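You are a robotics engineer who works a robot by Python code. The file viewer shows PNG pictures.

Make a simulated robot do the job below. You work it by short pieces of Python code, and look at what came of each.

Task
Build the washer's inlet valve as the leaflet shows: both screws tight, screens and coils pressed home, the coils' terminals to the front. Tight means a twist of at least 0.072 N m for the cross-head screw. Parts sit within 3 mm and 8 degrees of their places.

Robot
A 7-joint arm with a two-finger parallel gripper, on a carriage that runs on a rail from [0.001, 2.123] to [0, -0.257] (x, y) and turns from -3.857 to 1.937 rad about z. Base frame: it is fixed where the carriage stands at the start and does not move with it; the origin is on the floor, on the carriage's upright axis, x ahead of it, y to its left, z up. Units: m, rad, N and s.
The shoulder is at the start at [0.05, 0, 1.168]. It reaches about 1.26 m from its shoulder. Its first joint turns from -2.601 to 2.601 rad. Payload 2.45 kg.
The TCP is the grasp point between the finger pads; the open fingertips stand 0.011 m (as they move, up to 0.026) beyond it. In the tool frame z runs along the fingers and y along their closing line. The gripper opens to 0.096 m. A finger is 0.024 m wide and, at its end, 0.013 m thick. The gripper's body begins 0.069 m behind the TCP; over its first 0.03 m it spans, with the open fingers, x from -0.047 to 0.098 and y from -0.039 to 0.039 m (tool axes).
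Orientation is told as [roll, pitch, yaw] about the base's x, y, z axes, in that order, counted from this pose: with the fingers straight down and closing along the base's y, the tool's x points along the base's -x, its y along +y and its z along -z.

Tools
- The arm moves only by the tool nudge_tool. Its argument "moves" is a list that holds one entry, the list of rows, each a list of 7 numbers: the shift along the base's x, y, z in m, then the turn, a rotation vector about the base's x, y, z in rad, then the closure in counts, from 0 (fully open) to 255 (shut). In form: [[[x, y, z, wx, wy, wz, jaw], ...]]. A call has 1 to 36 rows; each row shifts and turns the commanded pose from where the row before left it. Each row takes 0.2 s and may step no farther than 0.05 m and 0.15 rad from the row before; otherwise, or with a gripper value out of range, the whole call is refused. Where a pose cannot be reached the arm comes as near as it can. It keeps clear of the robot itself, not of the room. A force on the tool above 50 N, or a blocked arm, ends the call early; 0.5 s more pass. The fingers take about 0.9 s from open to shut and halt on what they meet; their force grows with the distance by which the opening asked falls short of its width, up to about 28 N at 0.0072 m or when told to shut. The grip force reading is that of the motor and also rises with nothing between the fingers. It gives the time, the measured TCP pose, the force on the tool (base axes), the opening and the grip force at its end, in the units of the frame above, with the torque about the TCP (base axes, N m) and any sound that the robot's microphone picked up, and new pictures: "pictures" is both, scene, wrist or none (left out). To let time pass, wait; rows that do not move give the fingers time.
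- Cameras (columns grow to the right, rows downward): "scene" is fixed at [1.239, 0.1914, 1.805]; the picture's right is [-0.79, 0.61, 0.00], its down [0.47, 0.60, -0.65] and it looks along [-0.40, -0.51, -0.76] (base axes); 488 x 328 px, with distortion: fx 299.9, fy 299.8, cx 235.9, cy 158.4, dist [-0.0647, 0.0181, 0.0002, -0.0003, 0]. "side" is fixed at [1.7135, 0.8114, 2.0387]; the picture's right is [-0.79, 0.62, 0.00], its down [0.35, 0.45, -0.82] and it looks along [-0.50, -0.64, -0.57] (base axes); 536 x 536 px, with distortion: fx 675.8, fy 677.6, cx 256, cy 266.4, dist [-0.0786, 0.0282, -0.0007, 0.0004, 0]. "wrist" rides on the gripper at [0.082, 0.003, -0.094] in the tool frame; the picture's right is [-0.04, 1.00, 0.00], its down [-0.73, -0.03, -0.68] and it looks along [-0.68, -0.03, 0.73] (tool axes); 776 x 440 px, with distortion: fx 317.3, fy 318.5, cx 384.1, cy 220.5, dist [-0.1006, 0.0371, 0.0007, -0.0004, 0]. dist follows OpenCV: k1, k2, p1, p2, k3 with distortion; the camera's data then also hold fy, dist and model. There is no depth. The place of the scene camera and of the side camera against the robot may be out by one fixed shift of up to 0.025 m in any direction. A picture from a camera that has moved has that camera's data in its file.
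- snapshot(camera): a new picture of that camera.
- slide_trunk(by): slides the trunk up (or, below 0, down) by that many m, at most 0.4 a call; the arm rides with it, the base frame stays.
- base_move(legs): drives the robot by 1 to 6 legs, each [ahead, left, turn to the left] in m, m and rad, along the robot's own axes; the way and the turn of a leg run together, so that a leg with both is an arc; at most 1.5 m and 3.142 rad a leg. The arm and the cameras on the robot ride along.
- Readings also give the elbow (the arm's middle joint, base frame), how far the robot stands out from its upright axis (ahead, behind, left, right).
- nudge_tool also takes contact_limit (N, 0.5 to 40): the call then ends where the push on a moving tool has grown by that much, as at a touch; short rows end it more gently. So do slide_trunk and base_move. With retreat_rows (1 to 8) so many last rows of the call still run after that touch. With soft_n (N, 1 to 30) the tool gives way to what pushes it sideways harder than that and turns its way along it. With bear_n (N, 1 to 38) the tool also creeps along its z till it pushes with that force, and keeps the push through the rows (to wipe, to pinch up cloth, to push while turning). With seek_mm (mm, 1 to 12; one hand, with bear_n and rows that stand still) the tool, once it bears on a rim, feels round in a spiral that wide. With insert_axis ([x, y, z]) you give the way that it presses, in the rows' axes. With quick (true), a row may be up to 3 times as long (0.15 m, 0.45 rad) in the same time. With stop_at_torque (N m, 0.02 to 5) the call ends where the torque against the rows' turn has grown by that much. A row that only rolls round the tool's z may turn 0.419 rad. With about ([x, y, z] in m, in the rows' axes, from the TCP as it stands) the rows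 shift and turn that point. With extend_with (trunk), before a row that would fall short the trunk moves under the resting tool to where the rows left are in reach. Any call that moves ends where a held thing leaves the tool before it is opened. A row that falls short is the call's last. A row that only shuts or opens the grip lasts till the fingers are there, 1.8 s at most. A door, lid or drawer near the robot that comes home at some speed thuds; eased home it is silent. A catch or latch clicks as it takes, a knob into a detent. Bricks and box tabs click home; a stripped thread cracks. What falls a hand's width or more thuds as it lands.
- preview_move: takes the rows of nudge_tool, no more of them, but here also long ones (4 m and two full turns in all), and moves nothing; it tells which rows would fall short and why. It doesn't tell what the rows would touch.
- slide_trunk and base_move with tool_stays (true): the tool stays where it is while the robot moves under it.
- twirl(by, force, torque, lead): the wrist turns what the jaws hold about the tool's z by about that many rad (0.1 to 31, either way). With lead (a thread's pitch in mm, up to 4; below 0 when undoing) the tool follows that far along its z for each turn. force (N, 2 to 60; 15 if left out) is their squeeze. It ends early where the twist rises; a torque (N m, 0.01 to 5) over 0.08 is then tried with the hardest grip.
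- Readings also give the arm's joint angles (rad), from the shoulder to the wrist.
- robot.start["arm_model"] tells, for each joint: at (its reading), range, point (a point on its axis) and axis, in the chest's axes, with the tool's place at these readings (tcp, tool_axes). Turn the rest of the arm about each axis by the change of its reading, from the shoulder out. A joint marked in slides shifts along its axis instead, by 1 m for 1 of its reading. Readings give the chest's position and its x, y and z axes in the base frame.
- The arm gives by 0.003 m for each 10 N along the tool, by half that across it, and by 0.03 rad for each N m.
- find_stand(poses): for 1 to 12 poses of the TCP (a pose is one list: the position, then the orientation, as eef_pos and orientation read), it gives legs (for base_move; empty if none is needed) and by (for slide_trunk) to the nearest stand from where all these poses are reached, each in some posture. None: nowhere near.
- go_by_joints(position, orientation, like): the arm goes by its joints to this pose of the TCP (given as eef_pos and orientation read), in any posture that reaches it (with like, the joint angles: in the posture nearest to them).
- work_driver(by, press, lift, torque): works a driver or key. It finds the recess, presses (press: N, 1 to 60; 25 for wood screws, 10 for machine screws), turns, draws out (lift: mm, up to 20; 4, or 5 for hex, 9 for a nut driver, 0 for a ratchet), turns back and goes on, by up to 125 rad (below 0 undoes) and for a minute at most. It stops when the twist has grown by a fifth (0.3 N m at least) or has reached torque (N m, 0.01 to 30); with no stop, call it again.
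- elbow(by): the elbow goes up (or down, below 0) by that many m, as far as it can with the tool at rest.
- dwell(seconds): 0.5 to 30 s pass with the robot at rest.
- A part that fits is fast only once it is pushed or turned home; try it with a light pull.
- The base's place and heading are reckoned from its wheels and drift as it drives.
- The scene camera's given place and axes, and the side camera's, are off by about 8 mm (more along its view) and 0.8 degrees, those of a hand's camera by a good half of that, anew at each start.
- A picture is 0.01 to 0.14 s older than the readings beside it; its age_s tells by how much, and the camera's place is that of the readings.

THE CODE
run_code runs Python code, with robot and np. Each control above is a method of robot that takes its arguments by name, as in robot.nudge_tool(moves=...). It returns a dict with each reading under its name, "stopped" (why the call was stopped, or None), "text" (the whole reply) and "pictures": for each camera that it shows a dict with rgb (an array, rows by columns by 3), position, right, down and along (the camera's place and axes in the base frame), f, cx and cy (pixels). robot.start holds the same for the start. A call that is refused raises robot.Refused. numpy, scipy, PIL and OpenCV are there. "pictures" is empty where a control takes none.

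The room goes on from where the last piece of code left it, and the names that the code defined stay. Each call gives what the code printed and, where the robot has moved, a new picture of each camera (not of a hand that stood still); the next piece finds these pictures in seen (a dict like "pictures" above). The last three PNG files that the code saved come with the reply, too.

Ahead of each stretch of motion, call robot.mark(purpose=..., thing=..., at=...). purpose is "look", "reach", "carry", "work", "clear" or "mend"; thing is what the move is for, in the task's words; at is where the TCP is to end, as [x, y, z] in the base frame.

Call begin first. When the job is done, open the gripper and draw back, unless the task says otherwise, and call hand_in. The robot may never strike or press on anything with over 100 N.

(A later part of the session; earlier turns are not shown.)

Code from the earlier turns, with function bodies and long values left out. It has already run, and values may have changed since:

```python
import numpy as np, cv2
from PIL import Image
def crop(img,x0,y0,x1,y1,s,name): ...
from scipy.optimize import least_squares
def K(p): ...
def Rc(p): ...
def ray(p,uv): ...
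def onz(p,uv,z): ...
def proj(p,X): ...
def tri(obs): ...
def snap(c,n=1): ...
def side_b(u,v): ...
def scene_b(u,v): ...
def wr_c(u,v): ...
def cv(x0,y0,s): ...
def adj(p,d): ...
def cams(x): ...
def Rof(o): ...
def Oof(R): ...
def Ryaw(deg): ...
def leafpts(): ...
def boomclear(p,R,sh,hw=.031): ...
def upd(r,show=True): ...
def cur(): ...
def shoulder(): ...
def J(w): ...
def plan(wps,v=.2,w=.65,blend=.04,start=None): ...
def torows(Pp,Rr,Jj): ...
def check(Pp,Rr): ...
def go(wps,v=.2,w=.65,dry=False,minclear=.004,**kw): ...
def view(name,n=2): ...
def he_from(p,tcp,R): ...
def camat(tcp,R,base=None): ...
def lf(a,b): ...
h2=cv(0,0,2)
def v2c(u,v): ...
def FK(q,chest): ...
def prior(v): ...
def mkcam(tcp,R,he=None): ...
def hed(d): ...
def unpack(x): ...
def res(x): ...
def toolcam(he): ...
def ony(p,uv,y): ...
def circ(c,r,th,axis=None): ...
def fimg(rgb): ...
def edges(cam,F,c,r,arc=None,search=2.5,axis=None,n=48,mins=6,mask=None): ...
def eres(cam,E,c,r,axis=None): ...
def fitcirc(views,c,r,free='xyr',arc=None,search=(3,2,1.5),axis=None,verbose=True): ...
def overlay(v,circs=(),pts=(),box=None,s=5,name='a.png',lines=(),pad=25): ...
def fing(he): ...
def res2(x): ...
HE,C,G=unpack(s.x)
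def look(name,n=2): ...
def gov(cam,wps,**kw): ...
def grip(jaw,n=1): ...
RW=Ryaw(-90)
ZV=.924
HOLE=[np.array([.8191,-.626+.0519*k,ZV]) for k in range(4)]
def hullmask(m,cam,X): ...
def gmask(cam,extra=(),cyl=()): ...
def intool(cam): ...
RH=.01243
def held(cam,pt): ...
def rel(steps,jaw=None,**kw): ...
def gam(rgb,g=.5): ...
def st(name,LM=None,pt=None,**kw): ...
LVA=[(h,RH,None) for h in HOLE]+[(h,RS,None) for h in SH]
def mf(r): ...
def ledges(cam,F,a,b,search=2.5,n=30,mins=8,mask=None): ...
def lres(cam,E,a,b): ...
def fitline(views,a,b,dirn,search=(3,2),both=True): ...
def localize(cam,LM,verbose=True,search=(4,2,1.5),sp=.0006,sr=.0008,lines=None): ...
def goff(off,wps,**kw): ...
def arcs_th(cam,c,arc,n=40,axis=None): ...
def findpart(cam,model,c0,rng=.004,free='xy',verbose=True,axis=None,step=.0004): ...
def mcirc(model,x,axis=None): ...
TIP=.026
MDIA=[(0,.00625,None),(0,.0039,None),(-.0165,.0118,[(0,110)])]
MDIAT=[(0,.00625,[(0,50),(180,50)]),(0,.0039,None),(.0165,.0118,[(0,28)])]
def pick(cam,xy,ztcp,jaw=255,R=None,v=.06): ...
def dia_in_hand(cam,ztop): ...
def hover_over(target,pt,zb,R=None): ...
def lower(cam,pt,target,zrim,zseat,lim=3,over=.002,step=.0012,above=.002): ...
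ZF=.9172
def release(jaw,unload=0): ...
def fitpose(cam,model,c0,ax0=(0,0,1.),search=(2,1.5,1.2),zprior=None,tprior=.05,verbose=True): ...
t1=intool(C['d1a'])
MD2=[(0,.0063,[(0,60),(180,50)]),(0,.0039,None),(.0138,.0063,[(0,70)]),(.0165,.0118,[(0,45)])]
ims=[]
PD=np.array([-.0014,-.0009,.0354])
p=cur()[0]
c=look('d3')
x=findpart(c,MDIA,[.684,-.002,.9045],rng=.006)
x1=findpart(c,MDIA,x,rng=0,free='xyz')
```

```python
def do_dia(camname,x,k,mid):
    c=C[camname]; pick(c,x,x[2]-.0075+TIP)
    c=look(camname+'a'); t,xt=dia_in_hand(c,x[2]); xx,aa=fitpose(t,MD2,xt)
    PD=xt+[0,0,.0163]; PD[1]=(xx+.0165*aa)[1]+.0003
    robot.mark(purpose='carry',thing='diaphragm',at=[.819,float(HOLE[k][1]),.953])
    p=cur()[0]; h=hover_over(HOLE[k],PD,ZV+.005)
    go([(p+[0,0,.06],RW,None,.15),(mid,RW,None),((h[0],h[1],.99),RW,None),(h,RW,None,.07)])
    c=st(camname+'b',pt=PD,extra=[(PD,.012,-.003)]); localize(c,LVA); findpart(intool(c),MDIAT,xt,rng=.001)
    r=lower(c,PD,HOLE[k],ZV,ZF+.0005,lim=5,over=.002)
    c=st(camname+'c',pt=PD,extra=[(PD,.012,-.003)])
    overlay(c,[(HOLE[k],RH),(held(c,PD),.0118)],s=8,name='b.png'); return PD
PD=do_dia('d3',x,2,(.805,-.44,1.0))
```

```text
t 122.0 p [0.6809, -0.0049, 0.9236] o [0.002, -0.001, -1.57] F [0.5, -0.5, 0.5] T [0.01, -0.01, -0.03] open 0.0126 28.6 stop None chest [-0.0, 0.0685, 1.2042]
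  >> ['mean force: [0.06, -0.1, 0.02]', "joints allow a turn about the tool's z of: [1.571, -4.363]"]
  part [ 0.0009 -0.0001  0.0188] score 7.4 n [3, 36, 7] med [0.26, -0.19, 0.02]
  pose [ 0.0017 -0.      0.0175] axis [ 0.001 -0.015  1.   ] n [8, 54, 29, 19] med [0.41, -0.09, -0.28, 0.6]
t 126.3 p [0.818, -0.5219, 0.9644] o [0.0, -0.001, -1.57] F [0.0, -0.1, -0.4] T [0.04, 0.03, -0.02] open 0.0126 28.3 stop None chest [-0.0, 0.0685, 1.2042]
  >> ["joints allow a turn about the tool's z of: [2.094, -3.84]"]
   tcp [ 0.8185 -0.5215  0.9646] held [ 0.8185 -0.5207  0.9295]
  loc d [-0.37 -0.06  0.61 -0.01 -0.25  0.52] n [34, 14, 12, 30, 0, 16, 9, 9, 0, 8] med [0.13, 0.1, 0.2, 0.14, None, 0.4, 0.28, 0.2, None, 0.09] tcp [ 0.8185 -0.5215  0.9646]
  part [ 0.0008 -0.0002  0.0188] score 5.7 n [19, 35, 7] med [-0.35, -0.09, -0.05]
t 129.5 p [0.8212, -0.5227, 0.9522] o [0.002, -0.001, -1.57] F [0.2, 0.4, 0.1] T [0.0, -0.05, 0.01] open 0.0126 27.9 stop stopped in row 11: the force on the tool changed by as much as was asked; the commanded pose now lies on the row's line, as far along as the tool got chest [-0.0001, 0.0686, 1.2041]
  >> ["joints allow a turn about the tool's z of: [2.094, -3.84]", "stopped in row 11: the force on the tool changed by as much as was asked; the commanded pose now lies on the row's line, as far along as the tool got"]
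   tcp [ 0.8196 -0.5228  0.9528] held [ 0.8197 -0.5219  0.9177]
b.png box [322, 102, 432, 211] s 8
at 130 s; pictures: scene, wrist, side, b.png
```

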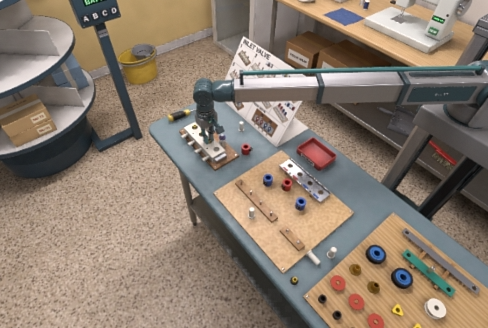

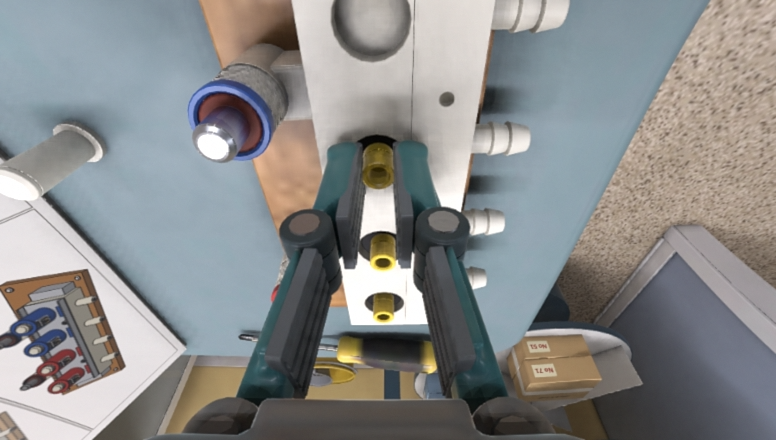

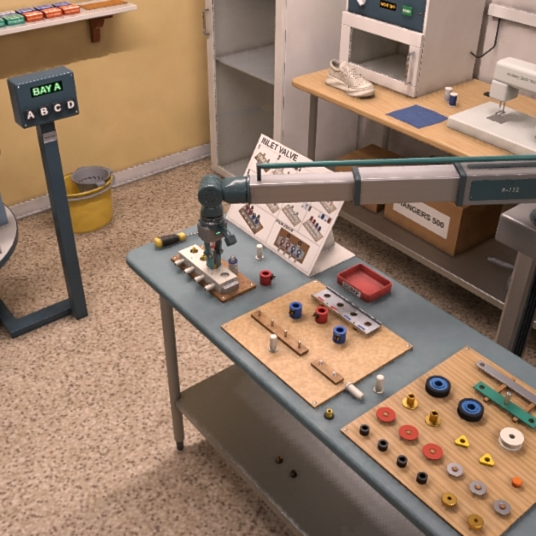

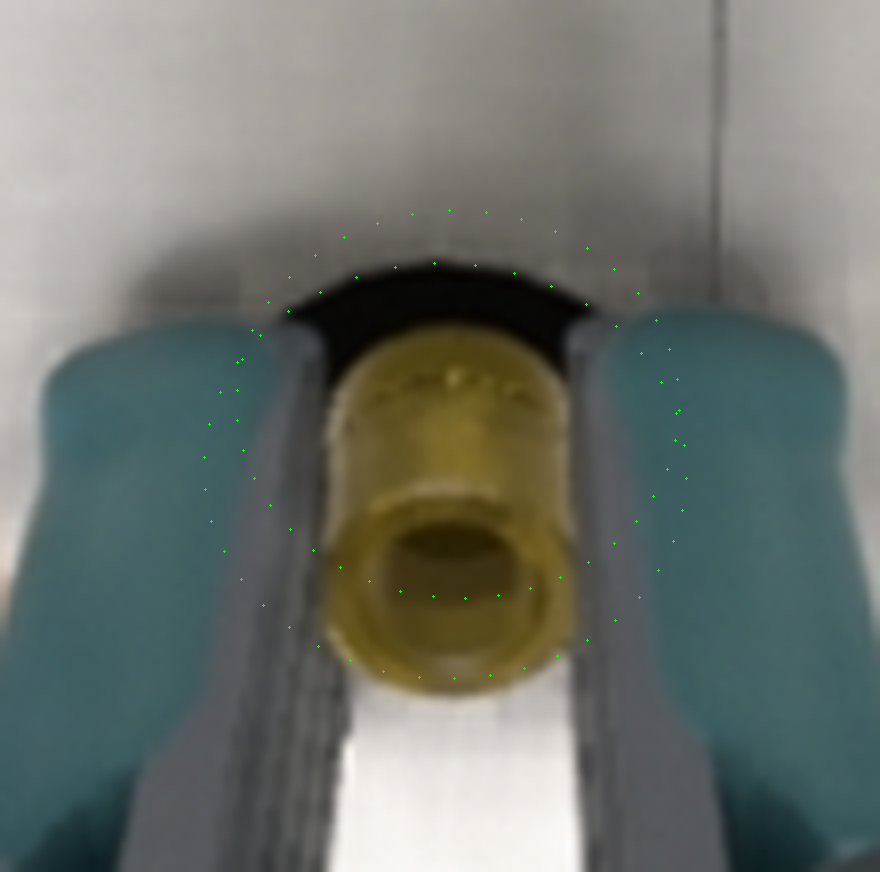

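```python
robot.mark(purpose='clear',thing='diaphragm',at=[.82,-.522,.99])
release(195)
robot.mark(purpose='reach',thing='diaphragm',at=[.925,.073,.916])
p=cur()[0]
go([(p+[0,0,.04],RW,None,.12),((.84,-.42,1.005),RW,180),((.924,.073,.985),RW,180),((.924,.073,.95),RW,None,.1)])
c=look('d4'); gmask(c); x=findpart(c,MDIA,[.924,.073,.8972],rng=.007); x1=findpart(c,MDIA,x,rng=0,free='xyz'); overlay(c,mcirc(MDIA,x),s=8,pad=25)
overlay(c,[],box=[0,0,340,280],s=4,name='b.png')
```

```text
t 130.3 p [0.8212, -0.5226, 0.9522] o [0.002, -0.001, -1.57] F [0.1, 0.2, 0.7] T [0.0, 0.01, 0.01] open 0.0228 0.1 stop None chest [-0.0, 0.0685, 1.2042]
  >> ['mean force: [0.24, -0.04, 0.31]', "joints allow a turn about the tool's z of: [2.094, -3.84]"]
t 135.0 p [0.9242, 0.0722, 0.95] o [-0.008, 0.001, -1.57] F [-0.4, -0.3, 0.1] T [0.0, -0.02, 0.01] open 0.0276 0.1 stop None chest [-0.0, 0.0686, 1.2042]
  >> ["joints allow a turn about the tool's z of: [1.396, -4.538]"]
  part [0.9226 0.0745 0.8972] score 10.3 n [48, 47, 29] med [0.3, 0.2, 0.11]
  part [0.9226 0.075  0.8984] score 10.4 n [48, 47, 29] med [0.14, 0.17, -0.06]
a.png box [330, 68, 426, 168] s 8
b.png box [0, 0, 340, 280] s 4
at 135 s; pictures: scene, wrist, side, a.png, b.png
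```

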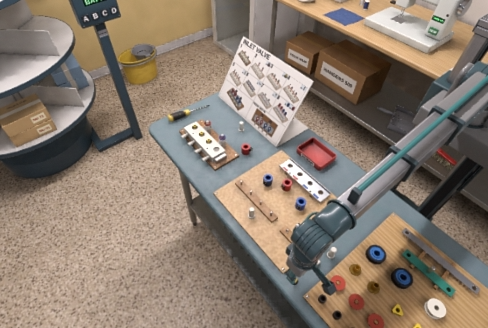

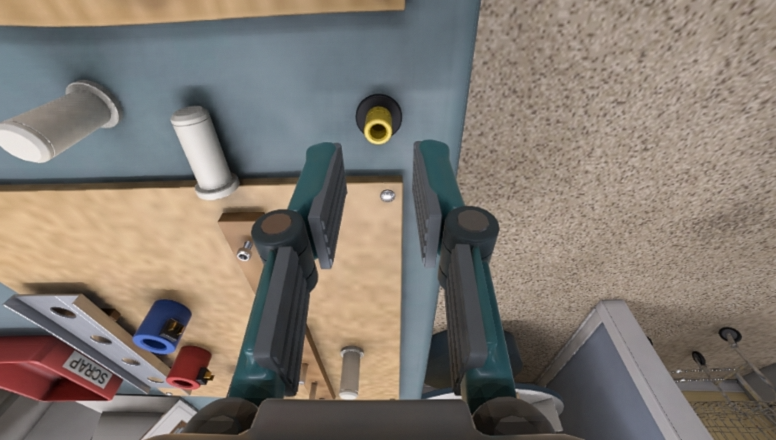

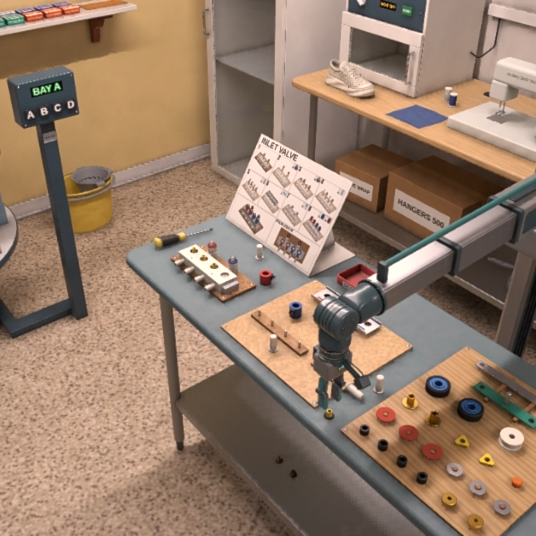

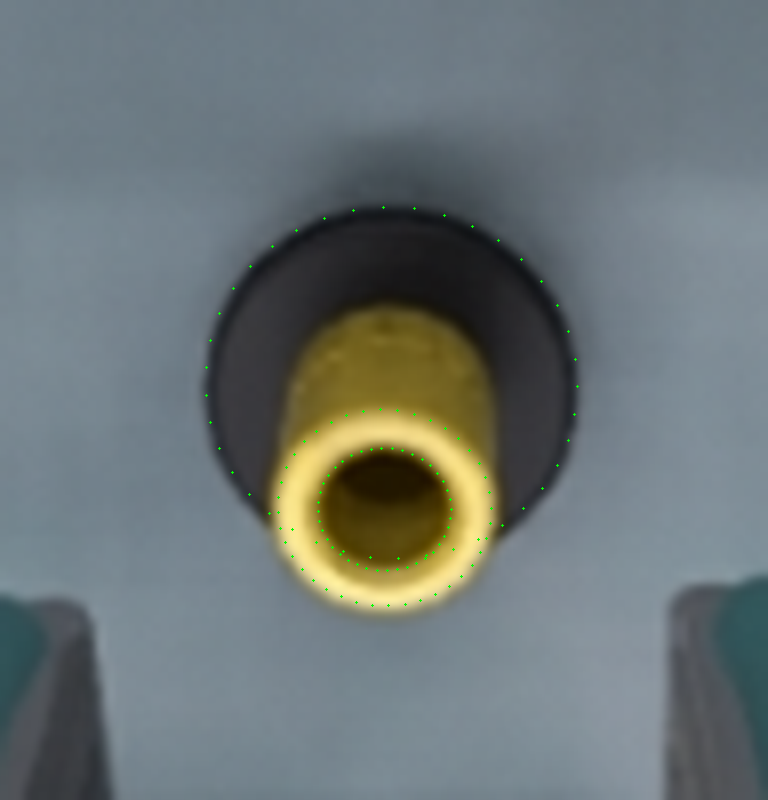

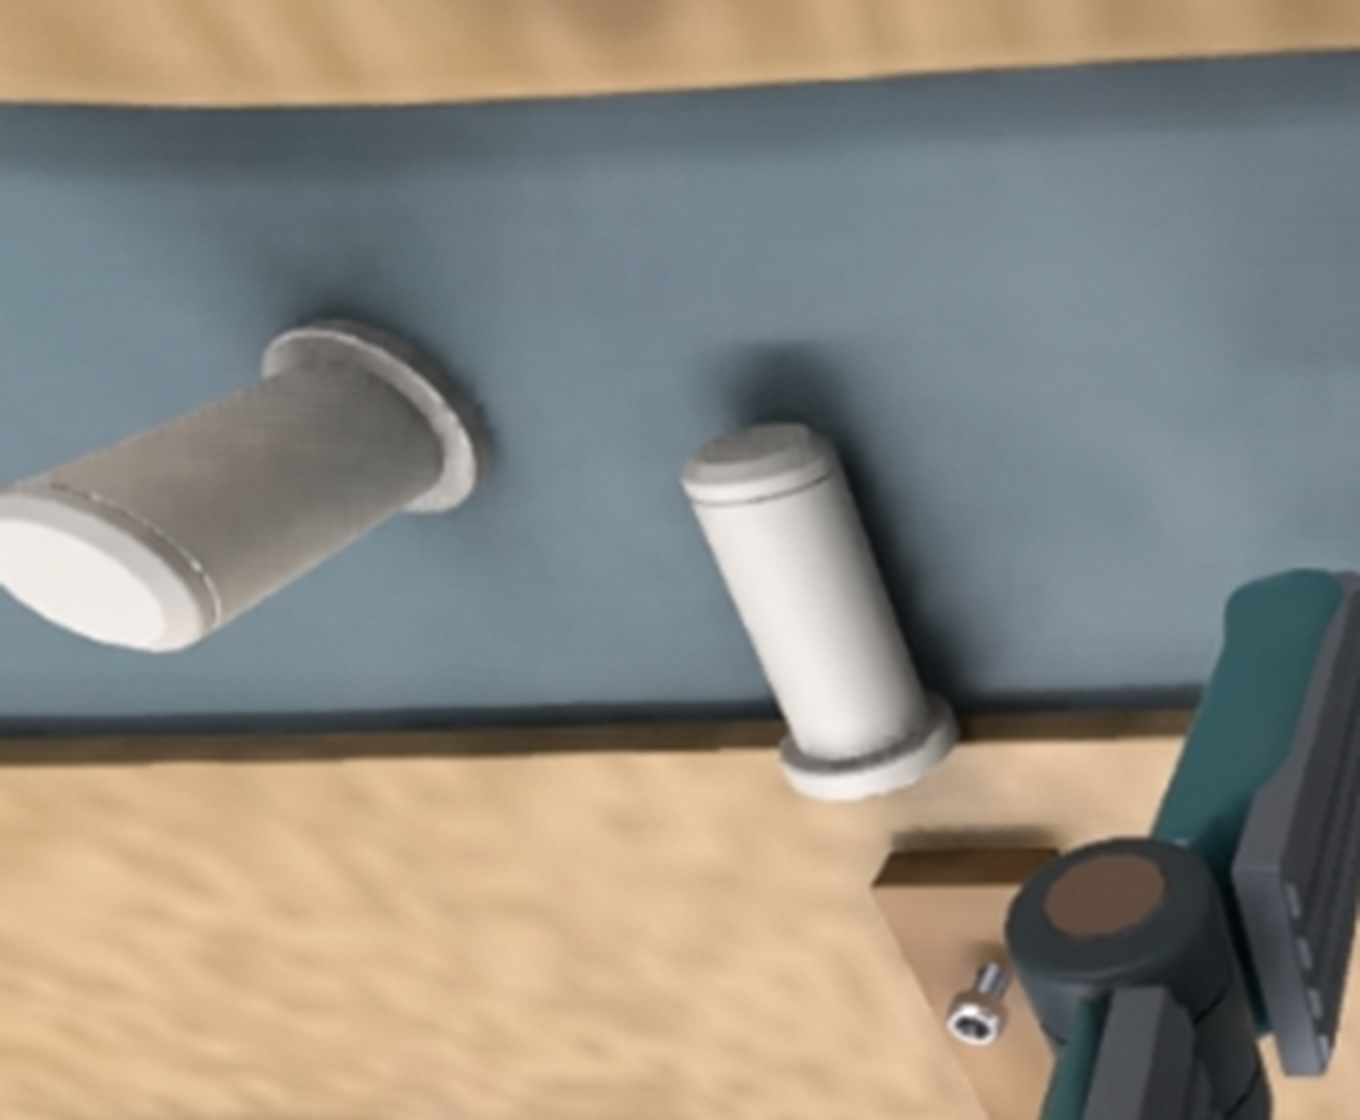

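```python
x=findpart(C['d4'],MDIA,[x[0],x[1],.8975],rng=.001)
PD=do_dia('d4',x,3,(.83,-.38,1.0))
```

```text
part [0.9226 0.0746 0.8975] score 10.2 n [48, 47, 29] med [0.28, 0.18, 0.07]
t 137.0 p [0.9223, 0.0736, 0.918] o [-0.008, 0.001, -1.57] F [0.2, 0.0, -0.6] T [-0.01, 0.0, 0.02] open 0.0123 27.8 stop None chest [-0.0, 0.0685, 1.2042]
  >> ['mean force: [-0.13, -0.16, 0.03]', "joints allow a turn about the tool's z of: [1.396, -4.538]"]
  part [-0.0005 -0.0003  0.0199] score 7.8 n [20, 23, 7] med [-0.3, -0.2, -0.12]
  pose [ 0.0001 -0.0005  0.0189] axis [0.016 0.019 1.   ] n [38, 34, 29, 19] med [-0.08, -0.12, -0.39, 0.3]
t 141.5 p [0.8191, -0.4687, 0.9643] o [0.004, 0.001, -1.569] F [0.3, -0.7, 0.0] T [-0.03, -0.03, -0.03] open 0.0123 28.3 stop None chest [-0.0, 0.0686, 1.2042]
  >> ["joints allow a turn about the tool's z of: [1.92, -3.84]"]
   tcp [ 0.8191 -0.4695  0.9644] held [ 0.8193 -0.4699  0.9283]
  loc d [ 0.06 -0.82  0.28  0.37 -0.19  0.41] n [46, 37, 13, 15, 0, 0, 11, 5, 14, 10] med [0.13, 0.21, 0.18, 0.14, None, None, 0.16, 0.3, 0.15, 0.09] tcp [ 0.8191 -0.4695  0.9644]
  part [-0.0004 -0.0001  0.0199] score 5.7 n [21, 38, 7] med [-0.52, -0.17, 0.03]
t 143.4 p [0.8192, -0.4703, 0.9608] o [0.006, 0.001, -1.569] F [0.9, -0.7, -0.1] T [-0.02, -0.04, 0.02] open 0.0123 28.1 stop stopped in row 7: the force on the tool changed by as much as was asked; the commanded pose now lies on the row's line, as far along as the tool got chest [-0.0, 0.0686, 1.2041]
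  >> ["joints allow a turn about the tool's z of: [1.92, -3.84]", "stopped in row 7: the force on the tool changed by as much as was asked; the commanded pose now lies on the row's line, as far along as the tool got"]
   tcp [ 0.8187 -0.4702  0.9609] held [ 0.819  -0.4706  0.9247]
b.png box [325, 101, 433, 202] s 8
at 143 s; pictures: scene, wrist, side, b.png
```

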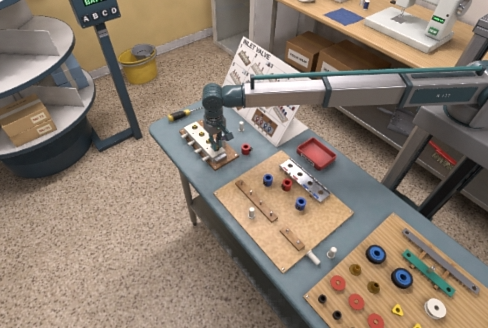

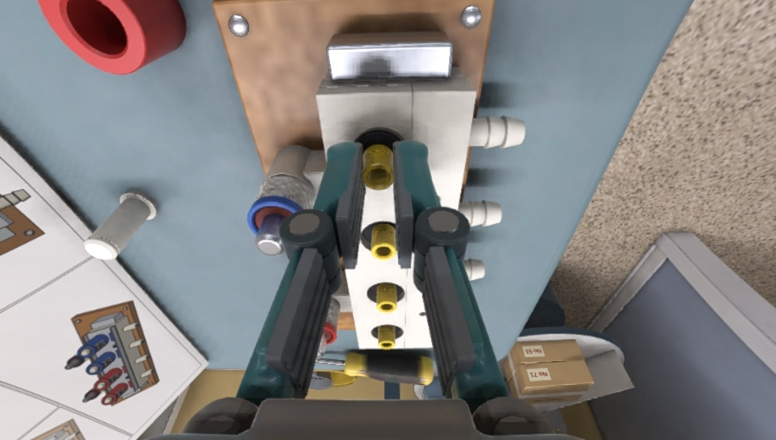

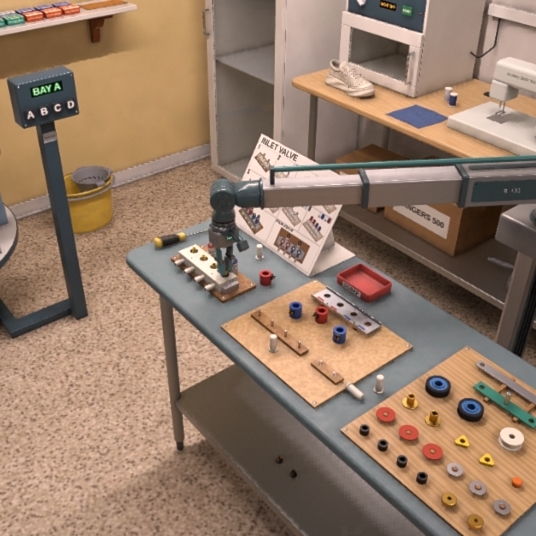

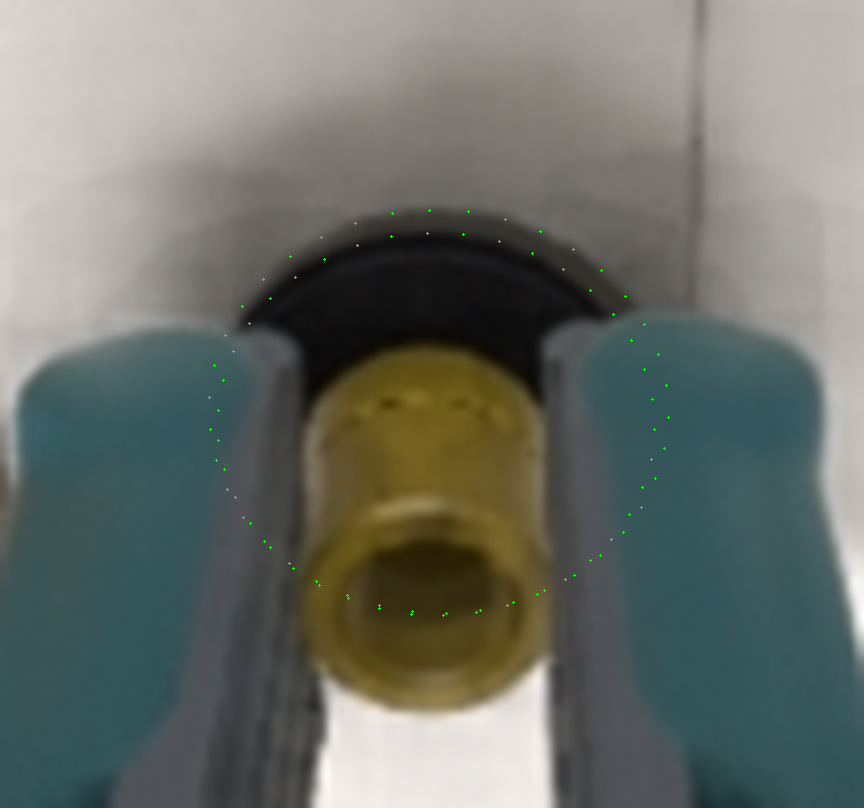

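```python
PD=PD+[-.0004,0,.0006]
r=rel([((.0002,.0010,.0005),1),((0,0,-.0095),8)],contact_limit=5)
c=st('d4d',pt=PD,extra=[(PD,.012,-.003)])
overlay(c,[(HOLE[3],RH),(held(c,PD),.0118)],s=8,name='b.png')
```

```text
t 144.9 p [0.819, -0.4701, 0.9615] o [0.006, 0.001, -1.569] F [2.0, -0.5, -0.6] T [-0.02, -0.06, -0.01] open 0.0123 28.3 stop stopped in row 5: the force on the tool changed by as much as was asked; the commanded pose now lies on the row's line, as far along as the tool got chest [-0.0, 0.0686, 1.2041]
  >> ["joints allow a turn about the tool's z of: [1.92, -3.84]", "stopped in row 5: the force on the tool changed by as much as was asked; the commanded pose now lies on the row's line, as far along as the tool got"]
   tcp [ 0.8187 -0.4697  0.9608] held [ 0.8189 -0.4705  0.924 ]
b.png box [325, 102, 433, 203] s 8
at 145 s; pictures: scene, wrist, side, b.png
```

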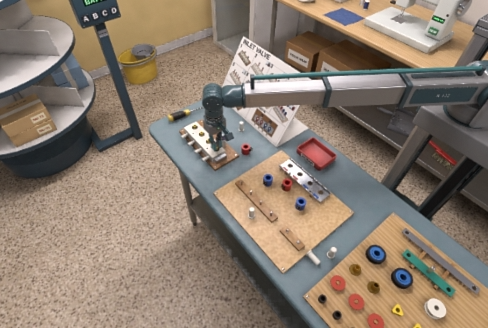

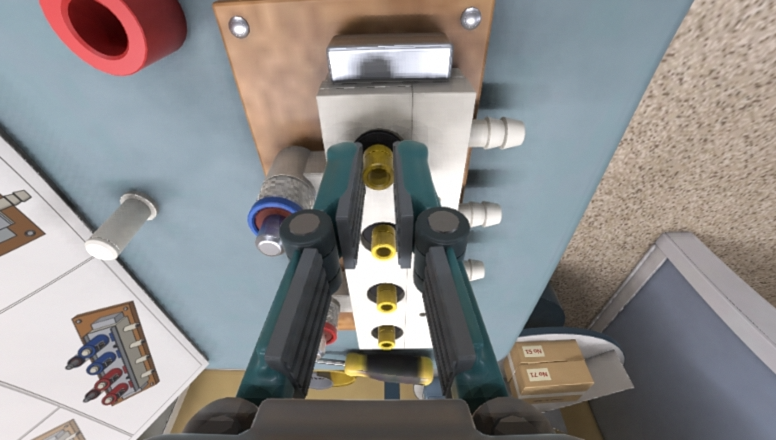

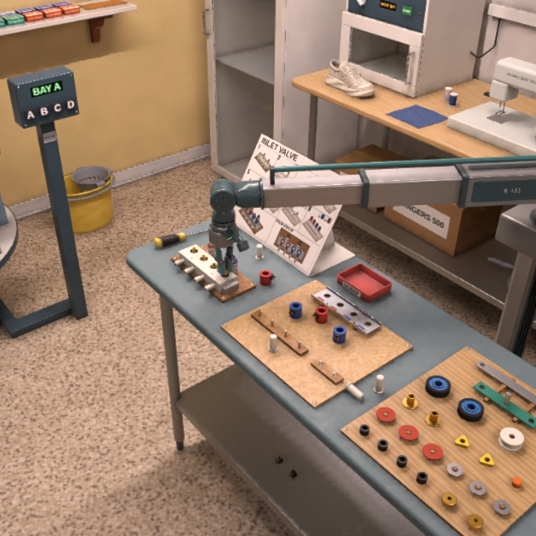

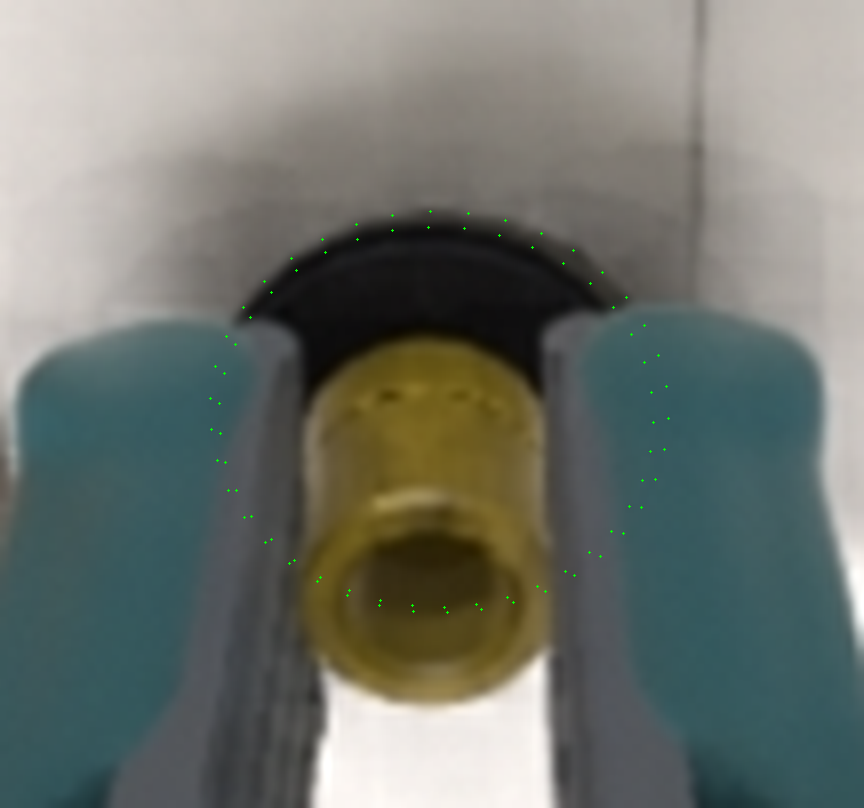

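```python
r=rel([((.0009,.0004,0),2),((0,0,-.009),8)],contact_limit=6)
c=st('d4e',pt=PD,extra=[(PD,.012,-.003)])
overlay(c,[(HOLE[3],RH),(held(c,PD),.0118)],s=8,name='b.png')
```

```text
t 146.8 p [0.8189, -0.4696, 0.9616] o [0.006, 0.001, -1.569] F [0.6, -0.3, 0.8] T [0.01, -0.01, 0.01] open 0.0123 28.1 stop stopped in row 7: the force on the tool changed by as much as was asked; the commanded pose now lies on the row's line, as far along as the tool got chest [-0.0001, 0.0685, 1.2041]
  >> ["joints allow a turn about the tool's z of: [1.92, -3.84]", "stopped in row 7: the force on the tool changed by as much as was asked; the commanded pose now lies on the row's line, as far along as the tool got"]
   tcp [ 0.8187 -0.4692  0.9609] held [ 0.8189 -0.47    0.9241]
b.png box [326, 103, 433, 203] s 8
at 147 s; pictures: scene, wrist, side, b.png
```

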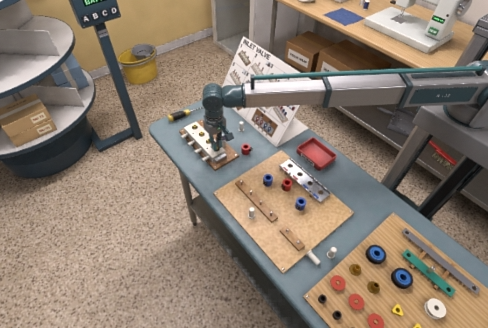

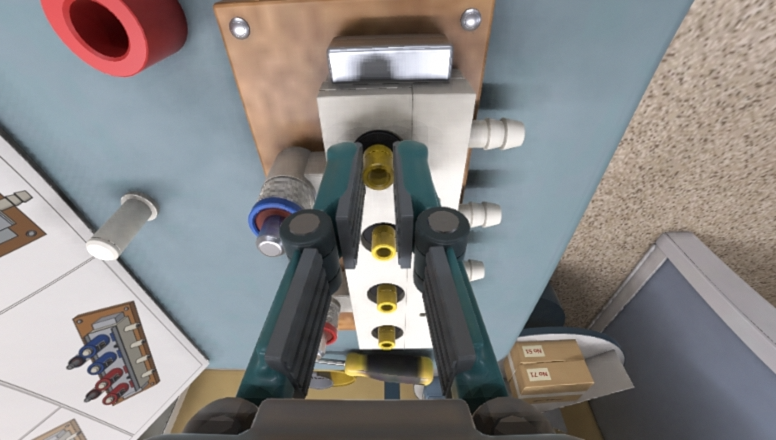

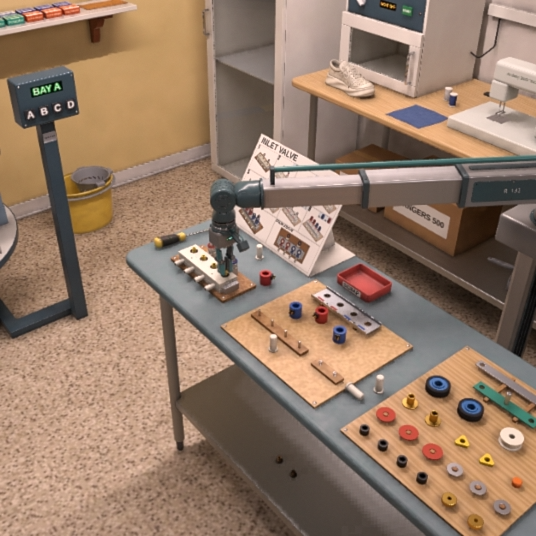

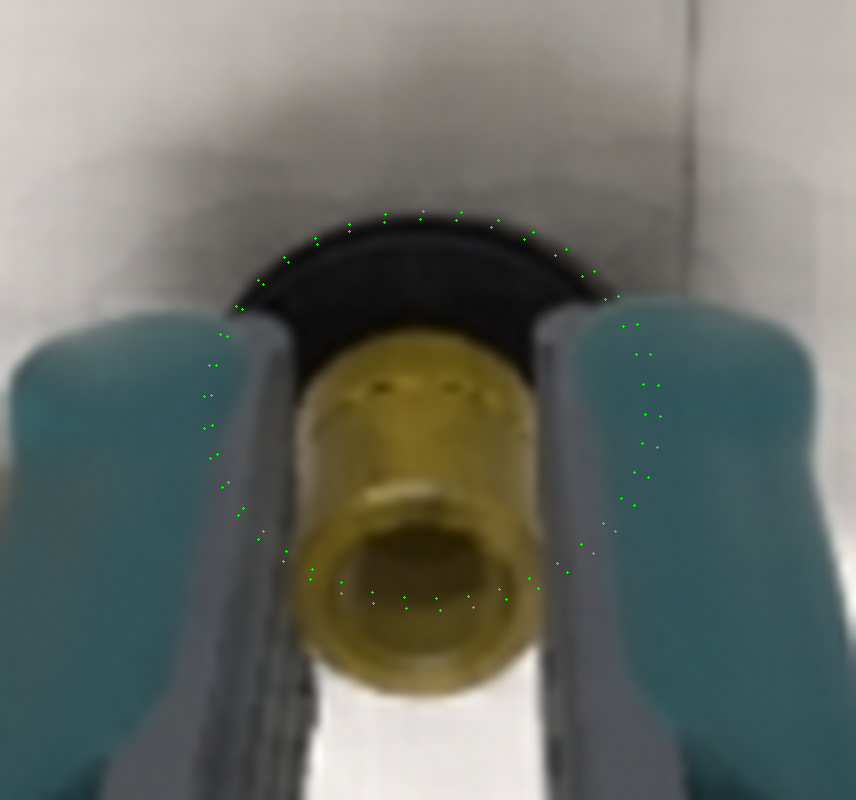

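```python
r=upd(robot.nudge_tool(moves=[[[0,0,0,0,0,0,255]]*3],bear_n=5,seek_mm=2))
c=st('d4f',pt=PD,extra=[(PD,.012,-.003)])
overlay(c,[(HOLE[3],RH),(held(c,PD),.0118)],s=8,name='b.png')
```

```text
t 150.2 p [0.82, -0.4692, 0.9531] o [0.004, 0.002, -1.569] F [-2.2, 1.1, 3.4] T [0.0, 0.03, 0.03] open 0.0123 27.5 stop stopped in row 3: it sank and bears again, or is held from two sides; the commanded pose is now the measured one chest [-0.0003, 0.0687, 1.2041]
  >> ['mean force: [-0.12, -1.46, 3.12]', "joints allow a turn about the tool's z of: [1.92, -3.84]", 'the tool went since the first touch: [0.0009, -0.0003, -0.0072]', 'stopped in row 3: it sank and bears again, or is held from two sides; the commanded pose is now the measured one']
   tcp [ 0.8197 -0.4695  0.9535] held [ 0.8199 -0.4703  0.9167]
b.png box [322, 104, 431, 213] s 8
at 150 s; pictures: scene, wrist, side, b.png
```

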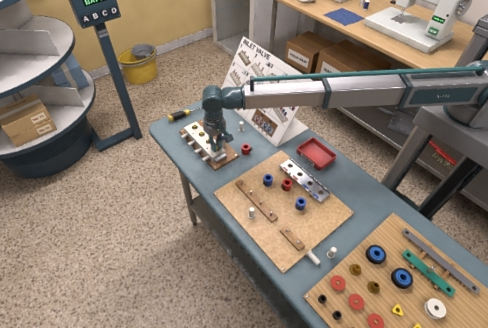

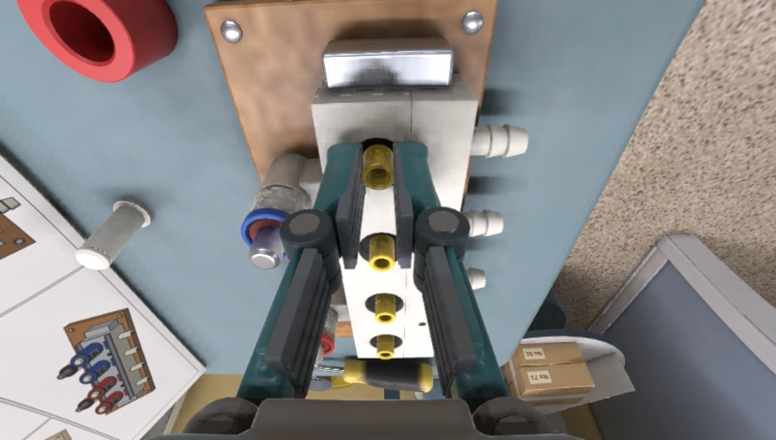

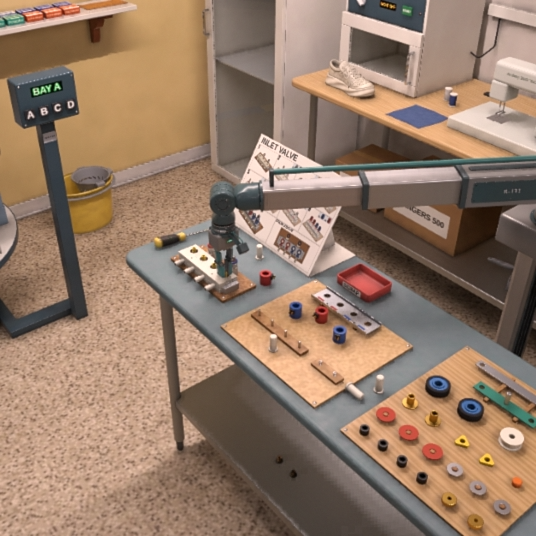

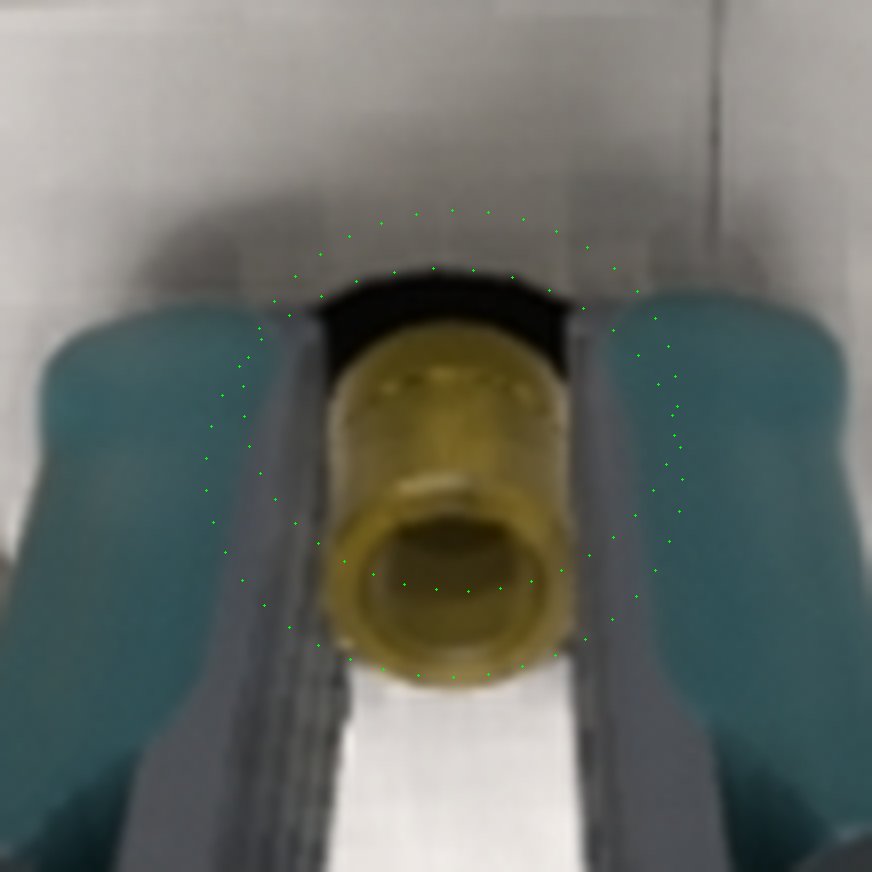

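```python
ZF=.9168
robot.mark(purpose='clear',thing='diaphragm',at=[.82,-.47,.98])
release(200)
print(tri([(C['d2'],(173,190)),(C['v4'],h2(856,490))]), tri([(C['d2'],(105,73)),(C['v4'],h2(867,387))]))
robot.mark(purpose='reach',thing='plunger',at=[.835,-.2925,.932])
p=cur()[0]
go([(p+[0,0,.028],RW,None,.12),((.835,-.2925,.985),RW,200),((.835,-.2925,.958),RW,None,.1)])
c=look('p1'); gmask(c); overlay(c,[([.835,-.2925,.916],.003),([.835,-.2925,.896],.003)],s=12,pad=22)
```

```text
t 151.2 p [0.8199, -0.4696, 0.9519] o [0.004, 0.002, -1.569] F [0.6, -0.1, 0.3] T [0.0, 0.03, -0.01] open 0.0208 0.1 stop None chest [-0.0, 0.0686, 1.2042]
  >> ['mean force: [-0.32, -0.04, 0.3]', "joints allow a turn about the tool's z of: [1.92, -3.84]"]
(array([ 0.83467426, -0.29367203,  0.91482683]), [array([-0.1,  0.2]), array([ 0. , -0.1])]) (array([ 0.83510559, -0.23931044,  0.91549905]), [array([-0. ,  0.2]), array([ 0. , -0.1])])
t 153.5 p [0.8352, -0.2911, 0.9592] o [0.002, -0.001, -1.569] F [0.1, 0.6, 0.0] T [-0.03, 0.02, 0.02] open 0.0203 0.0 stop None chest [-0.0, 0.0685, 1.2042]
  >> ["joints allow a turn about the tool's z of: [1.745, -4.014]"]
a.png box [349, 100, 406, 176] s 12
at 153 s; pictures: scene, wrist, side, a.png
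```

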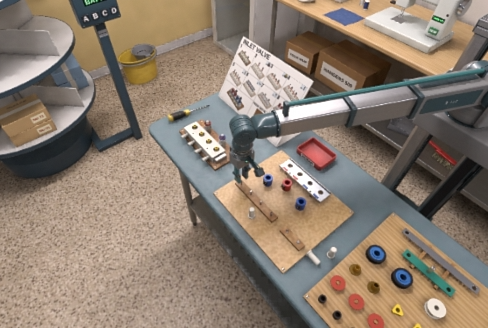

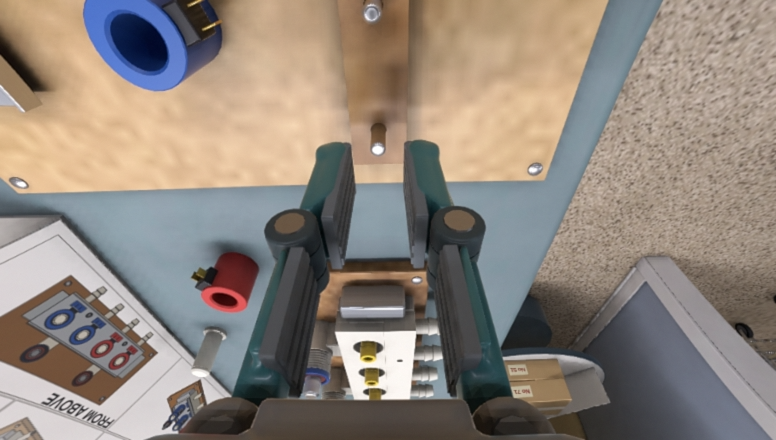

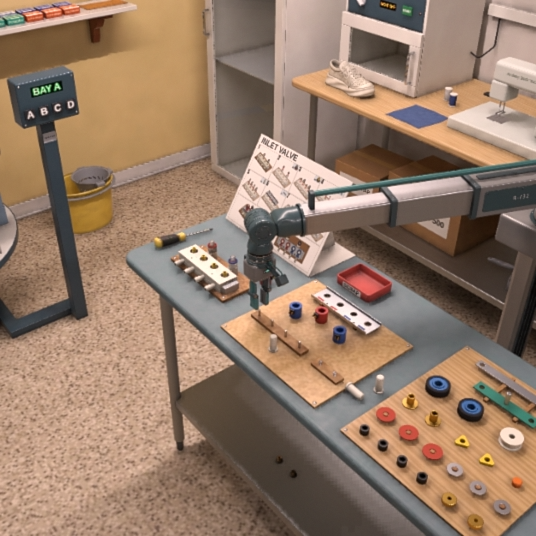

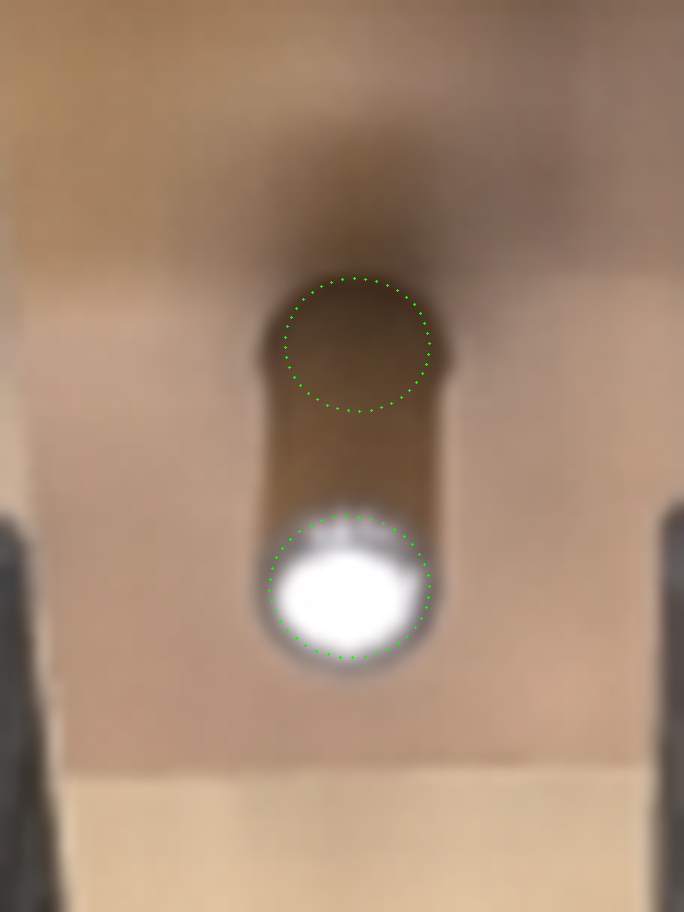

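```python
c=C['p1']; ZP=.916
cf,rf=fitcirc([c],[.835,-.2931,ZP],.0025,search=(1.5,1))
MPL=[(0,rf,None)]
ch,rh=fitcirc([c],[cf[0],cf[1],.8965],.0039,free='xyz',arc=[(0,100)],search=(1.5,1))
pick(c,cf,ZP-.011+TIP)
c=look('p1a'); t=intool(c); zt=c['tcp'][2]-ZP; xt=findpart(t,MPL,[0,0,zt],rng=.002)
robot.mark(purpose='carry',thing='plunger',at=[.819,-.626,.966])
p=cur()[0]; 
go([(p+[0,0,.018],None,None,.05),(p+[0,0,.06],RW,None,.15),((.819,-.55,1.005),RW,None),((.819,-.626,1.0),RW,None),((.819,-.626,.984),RW,None,.07)])
c=st('p1b',pt=xt,extra=[(xt,.004,.03)]); t=intool(c)
a=overlay(intool(C['p1a']),[(xt,rf)],box=[345,110,412,205],s=8,name=None); b=overlay(t,[(xt,rf),(xt+[0,0,.026],.0035)],box=[345,110,412,205],s=8,name=None); b2=overlay(c,[(HOLE[0]+[0,0,.009],.00625),(HOLE[0]+[0,0,.009],.0039),(HOLE[0],RH)],box=[345,110,412,205],s=8,name=None)
Image.fromarray(np.hstack([a,b,b2])).save('a.png')
```

```text
circle [ 0.8348 -0.293   0.916 ] d=4.67mm n 48 med 0.20
  circle [ 0.835  -0.292   0.8984] d=7.80mm n 27 med 0.03
t 155.3 p [0.8353, -0.295, 0.9317] o [0.002, -0.001, -1.569] F [-0.1, 0.0, -0.5] T [-0.02, 0.06, 0.02] open 0.0073 27.9 stop None chest [-0.0, 0.0685, 1.2042]
  >> ['mean force: [-0.42, 0.17, 0.19]', "joints allow a turn about the tool's z of: [1.745, -4.014]"]
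  part [0.0008 0.     0.0157] score 8.1 n [42] med [-0.15]
t 158.7 p [0.8206, -0.6253, 0.9837] o [0.002, -0.001, -1.569] F [0.0, -0.3, -0.5] T [-0.02, 0.0, -0.01] open 0.0073 27.6 stop None chest [-0.0, 0.0686, 1.2042]
  >> ["joints allow a turn about the tool's z of: [2.094, -3.84]"]
   tcp [ 0.8198 -0.6245  0.9848] held [ 0.8199 -0.6236  0.9691]
at 159 s; pictures: scene, wrist, side, a.png
```

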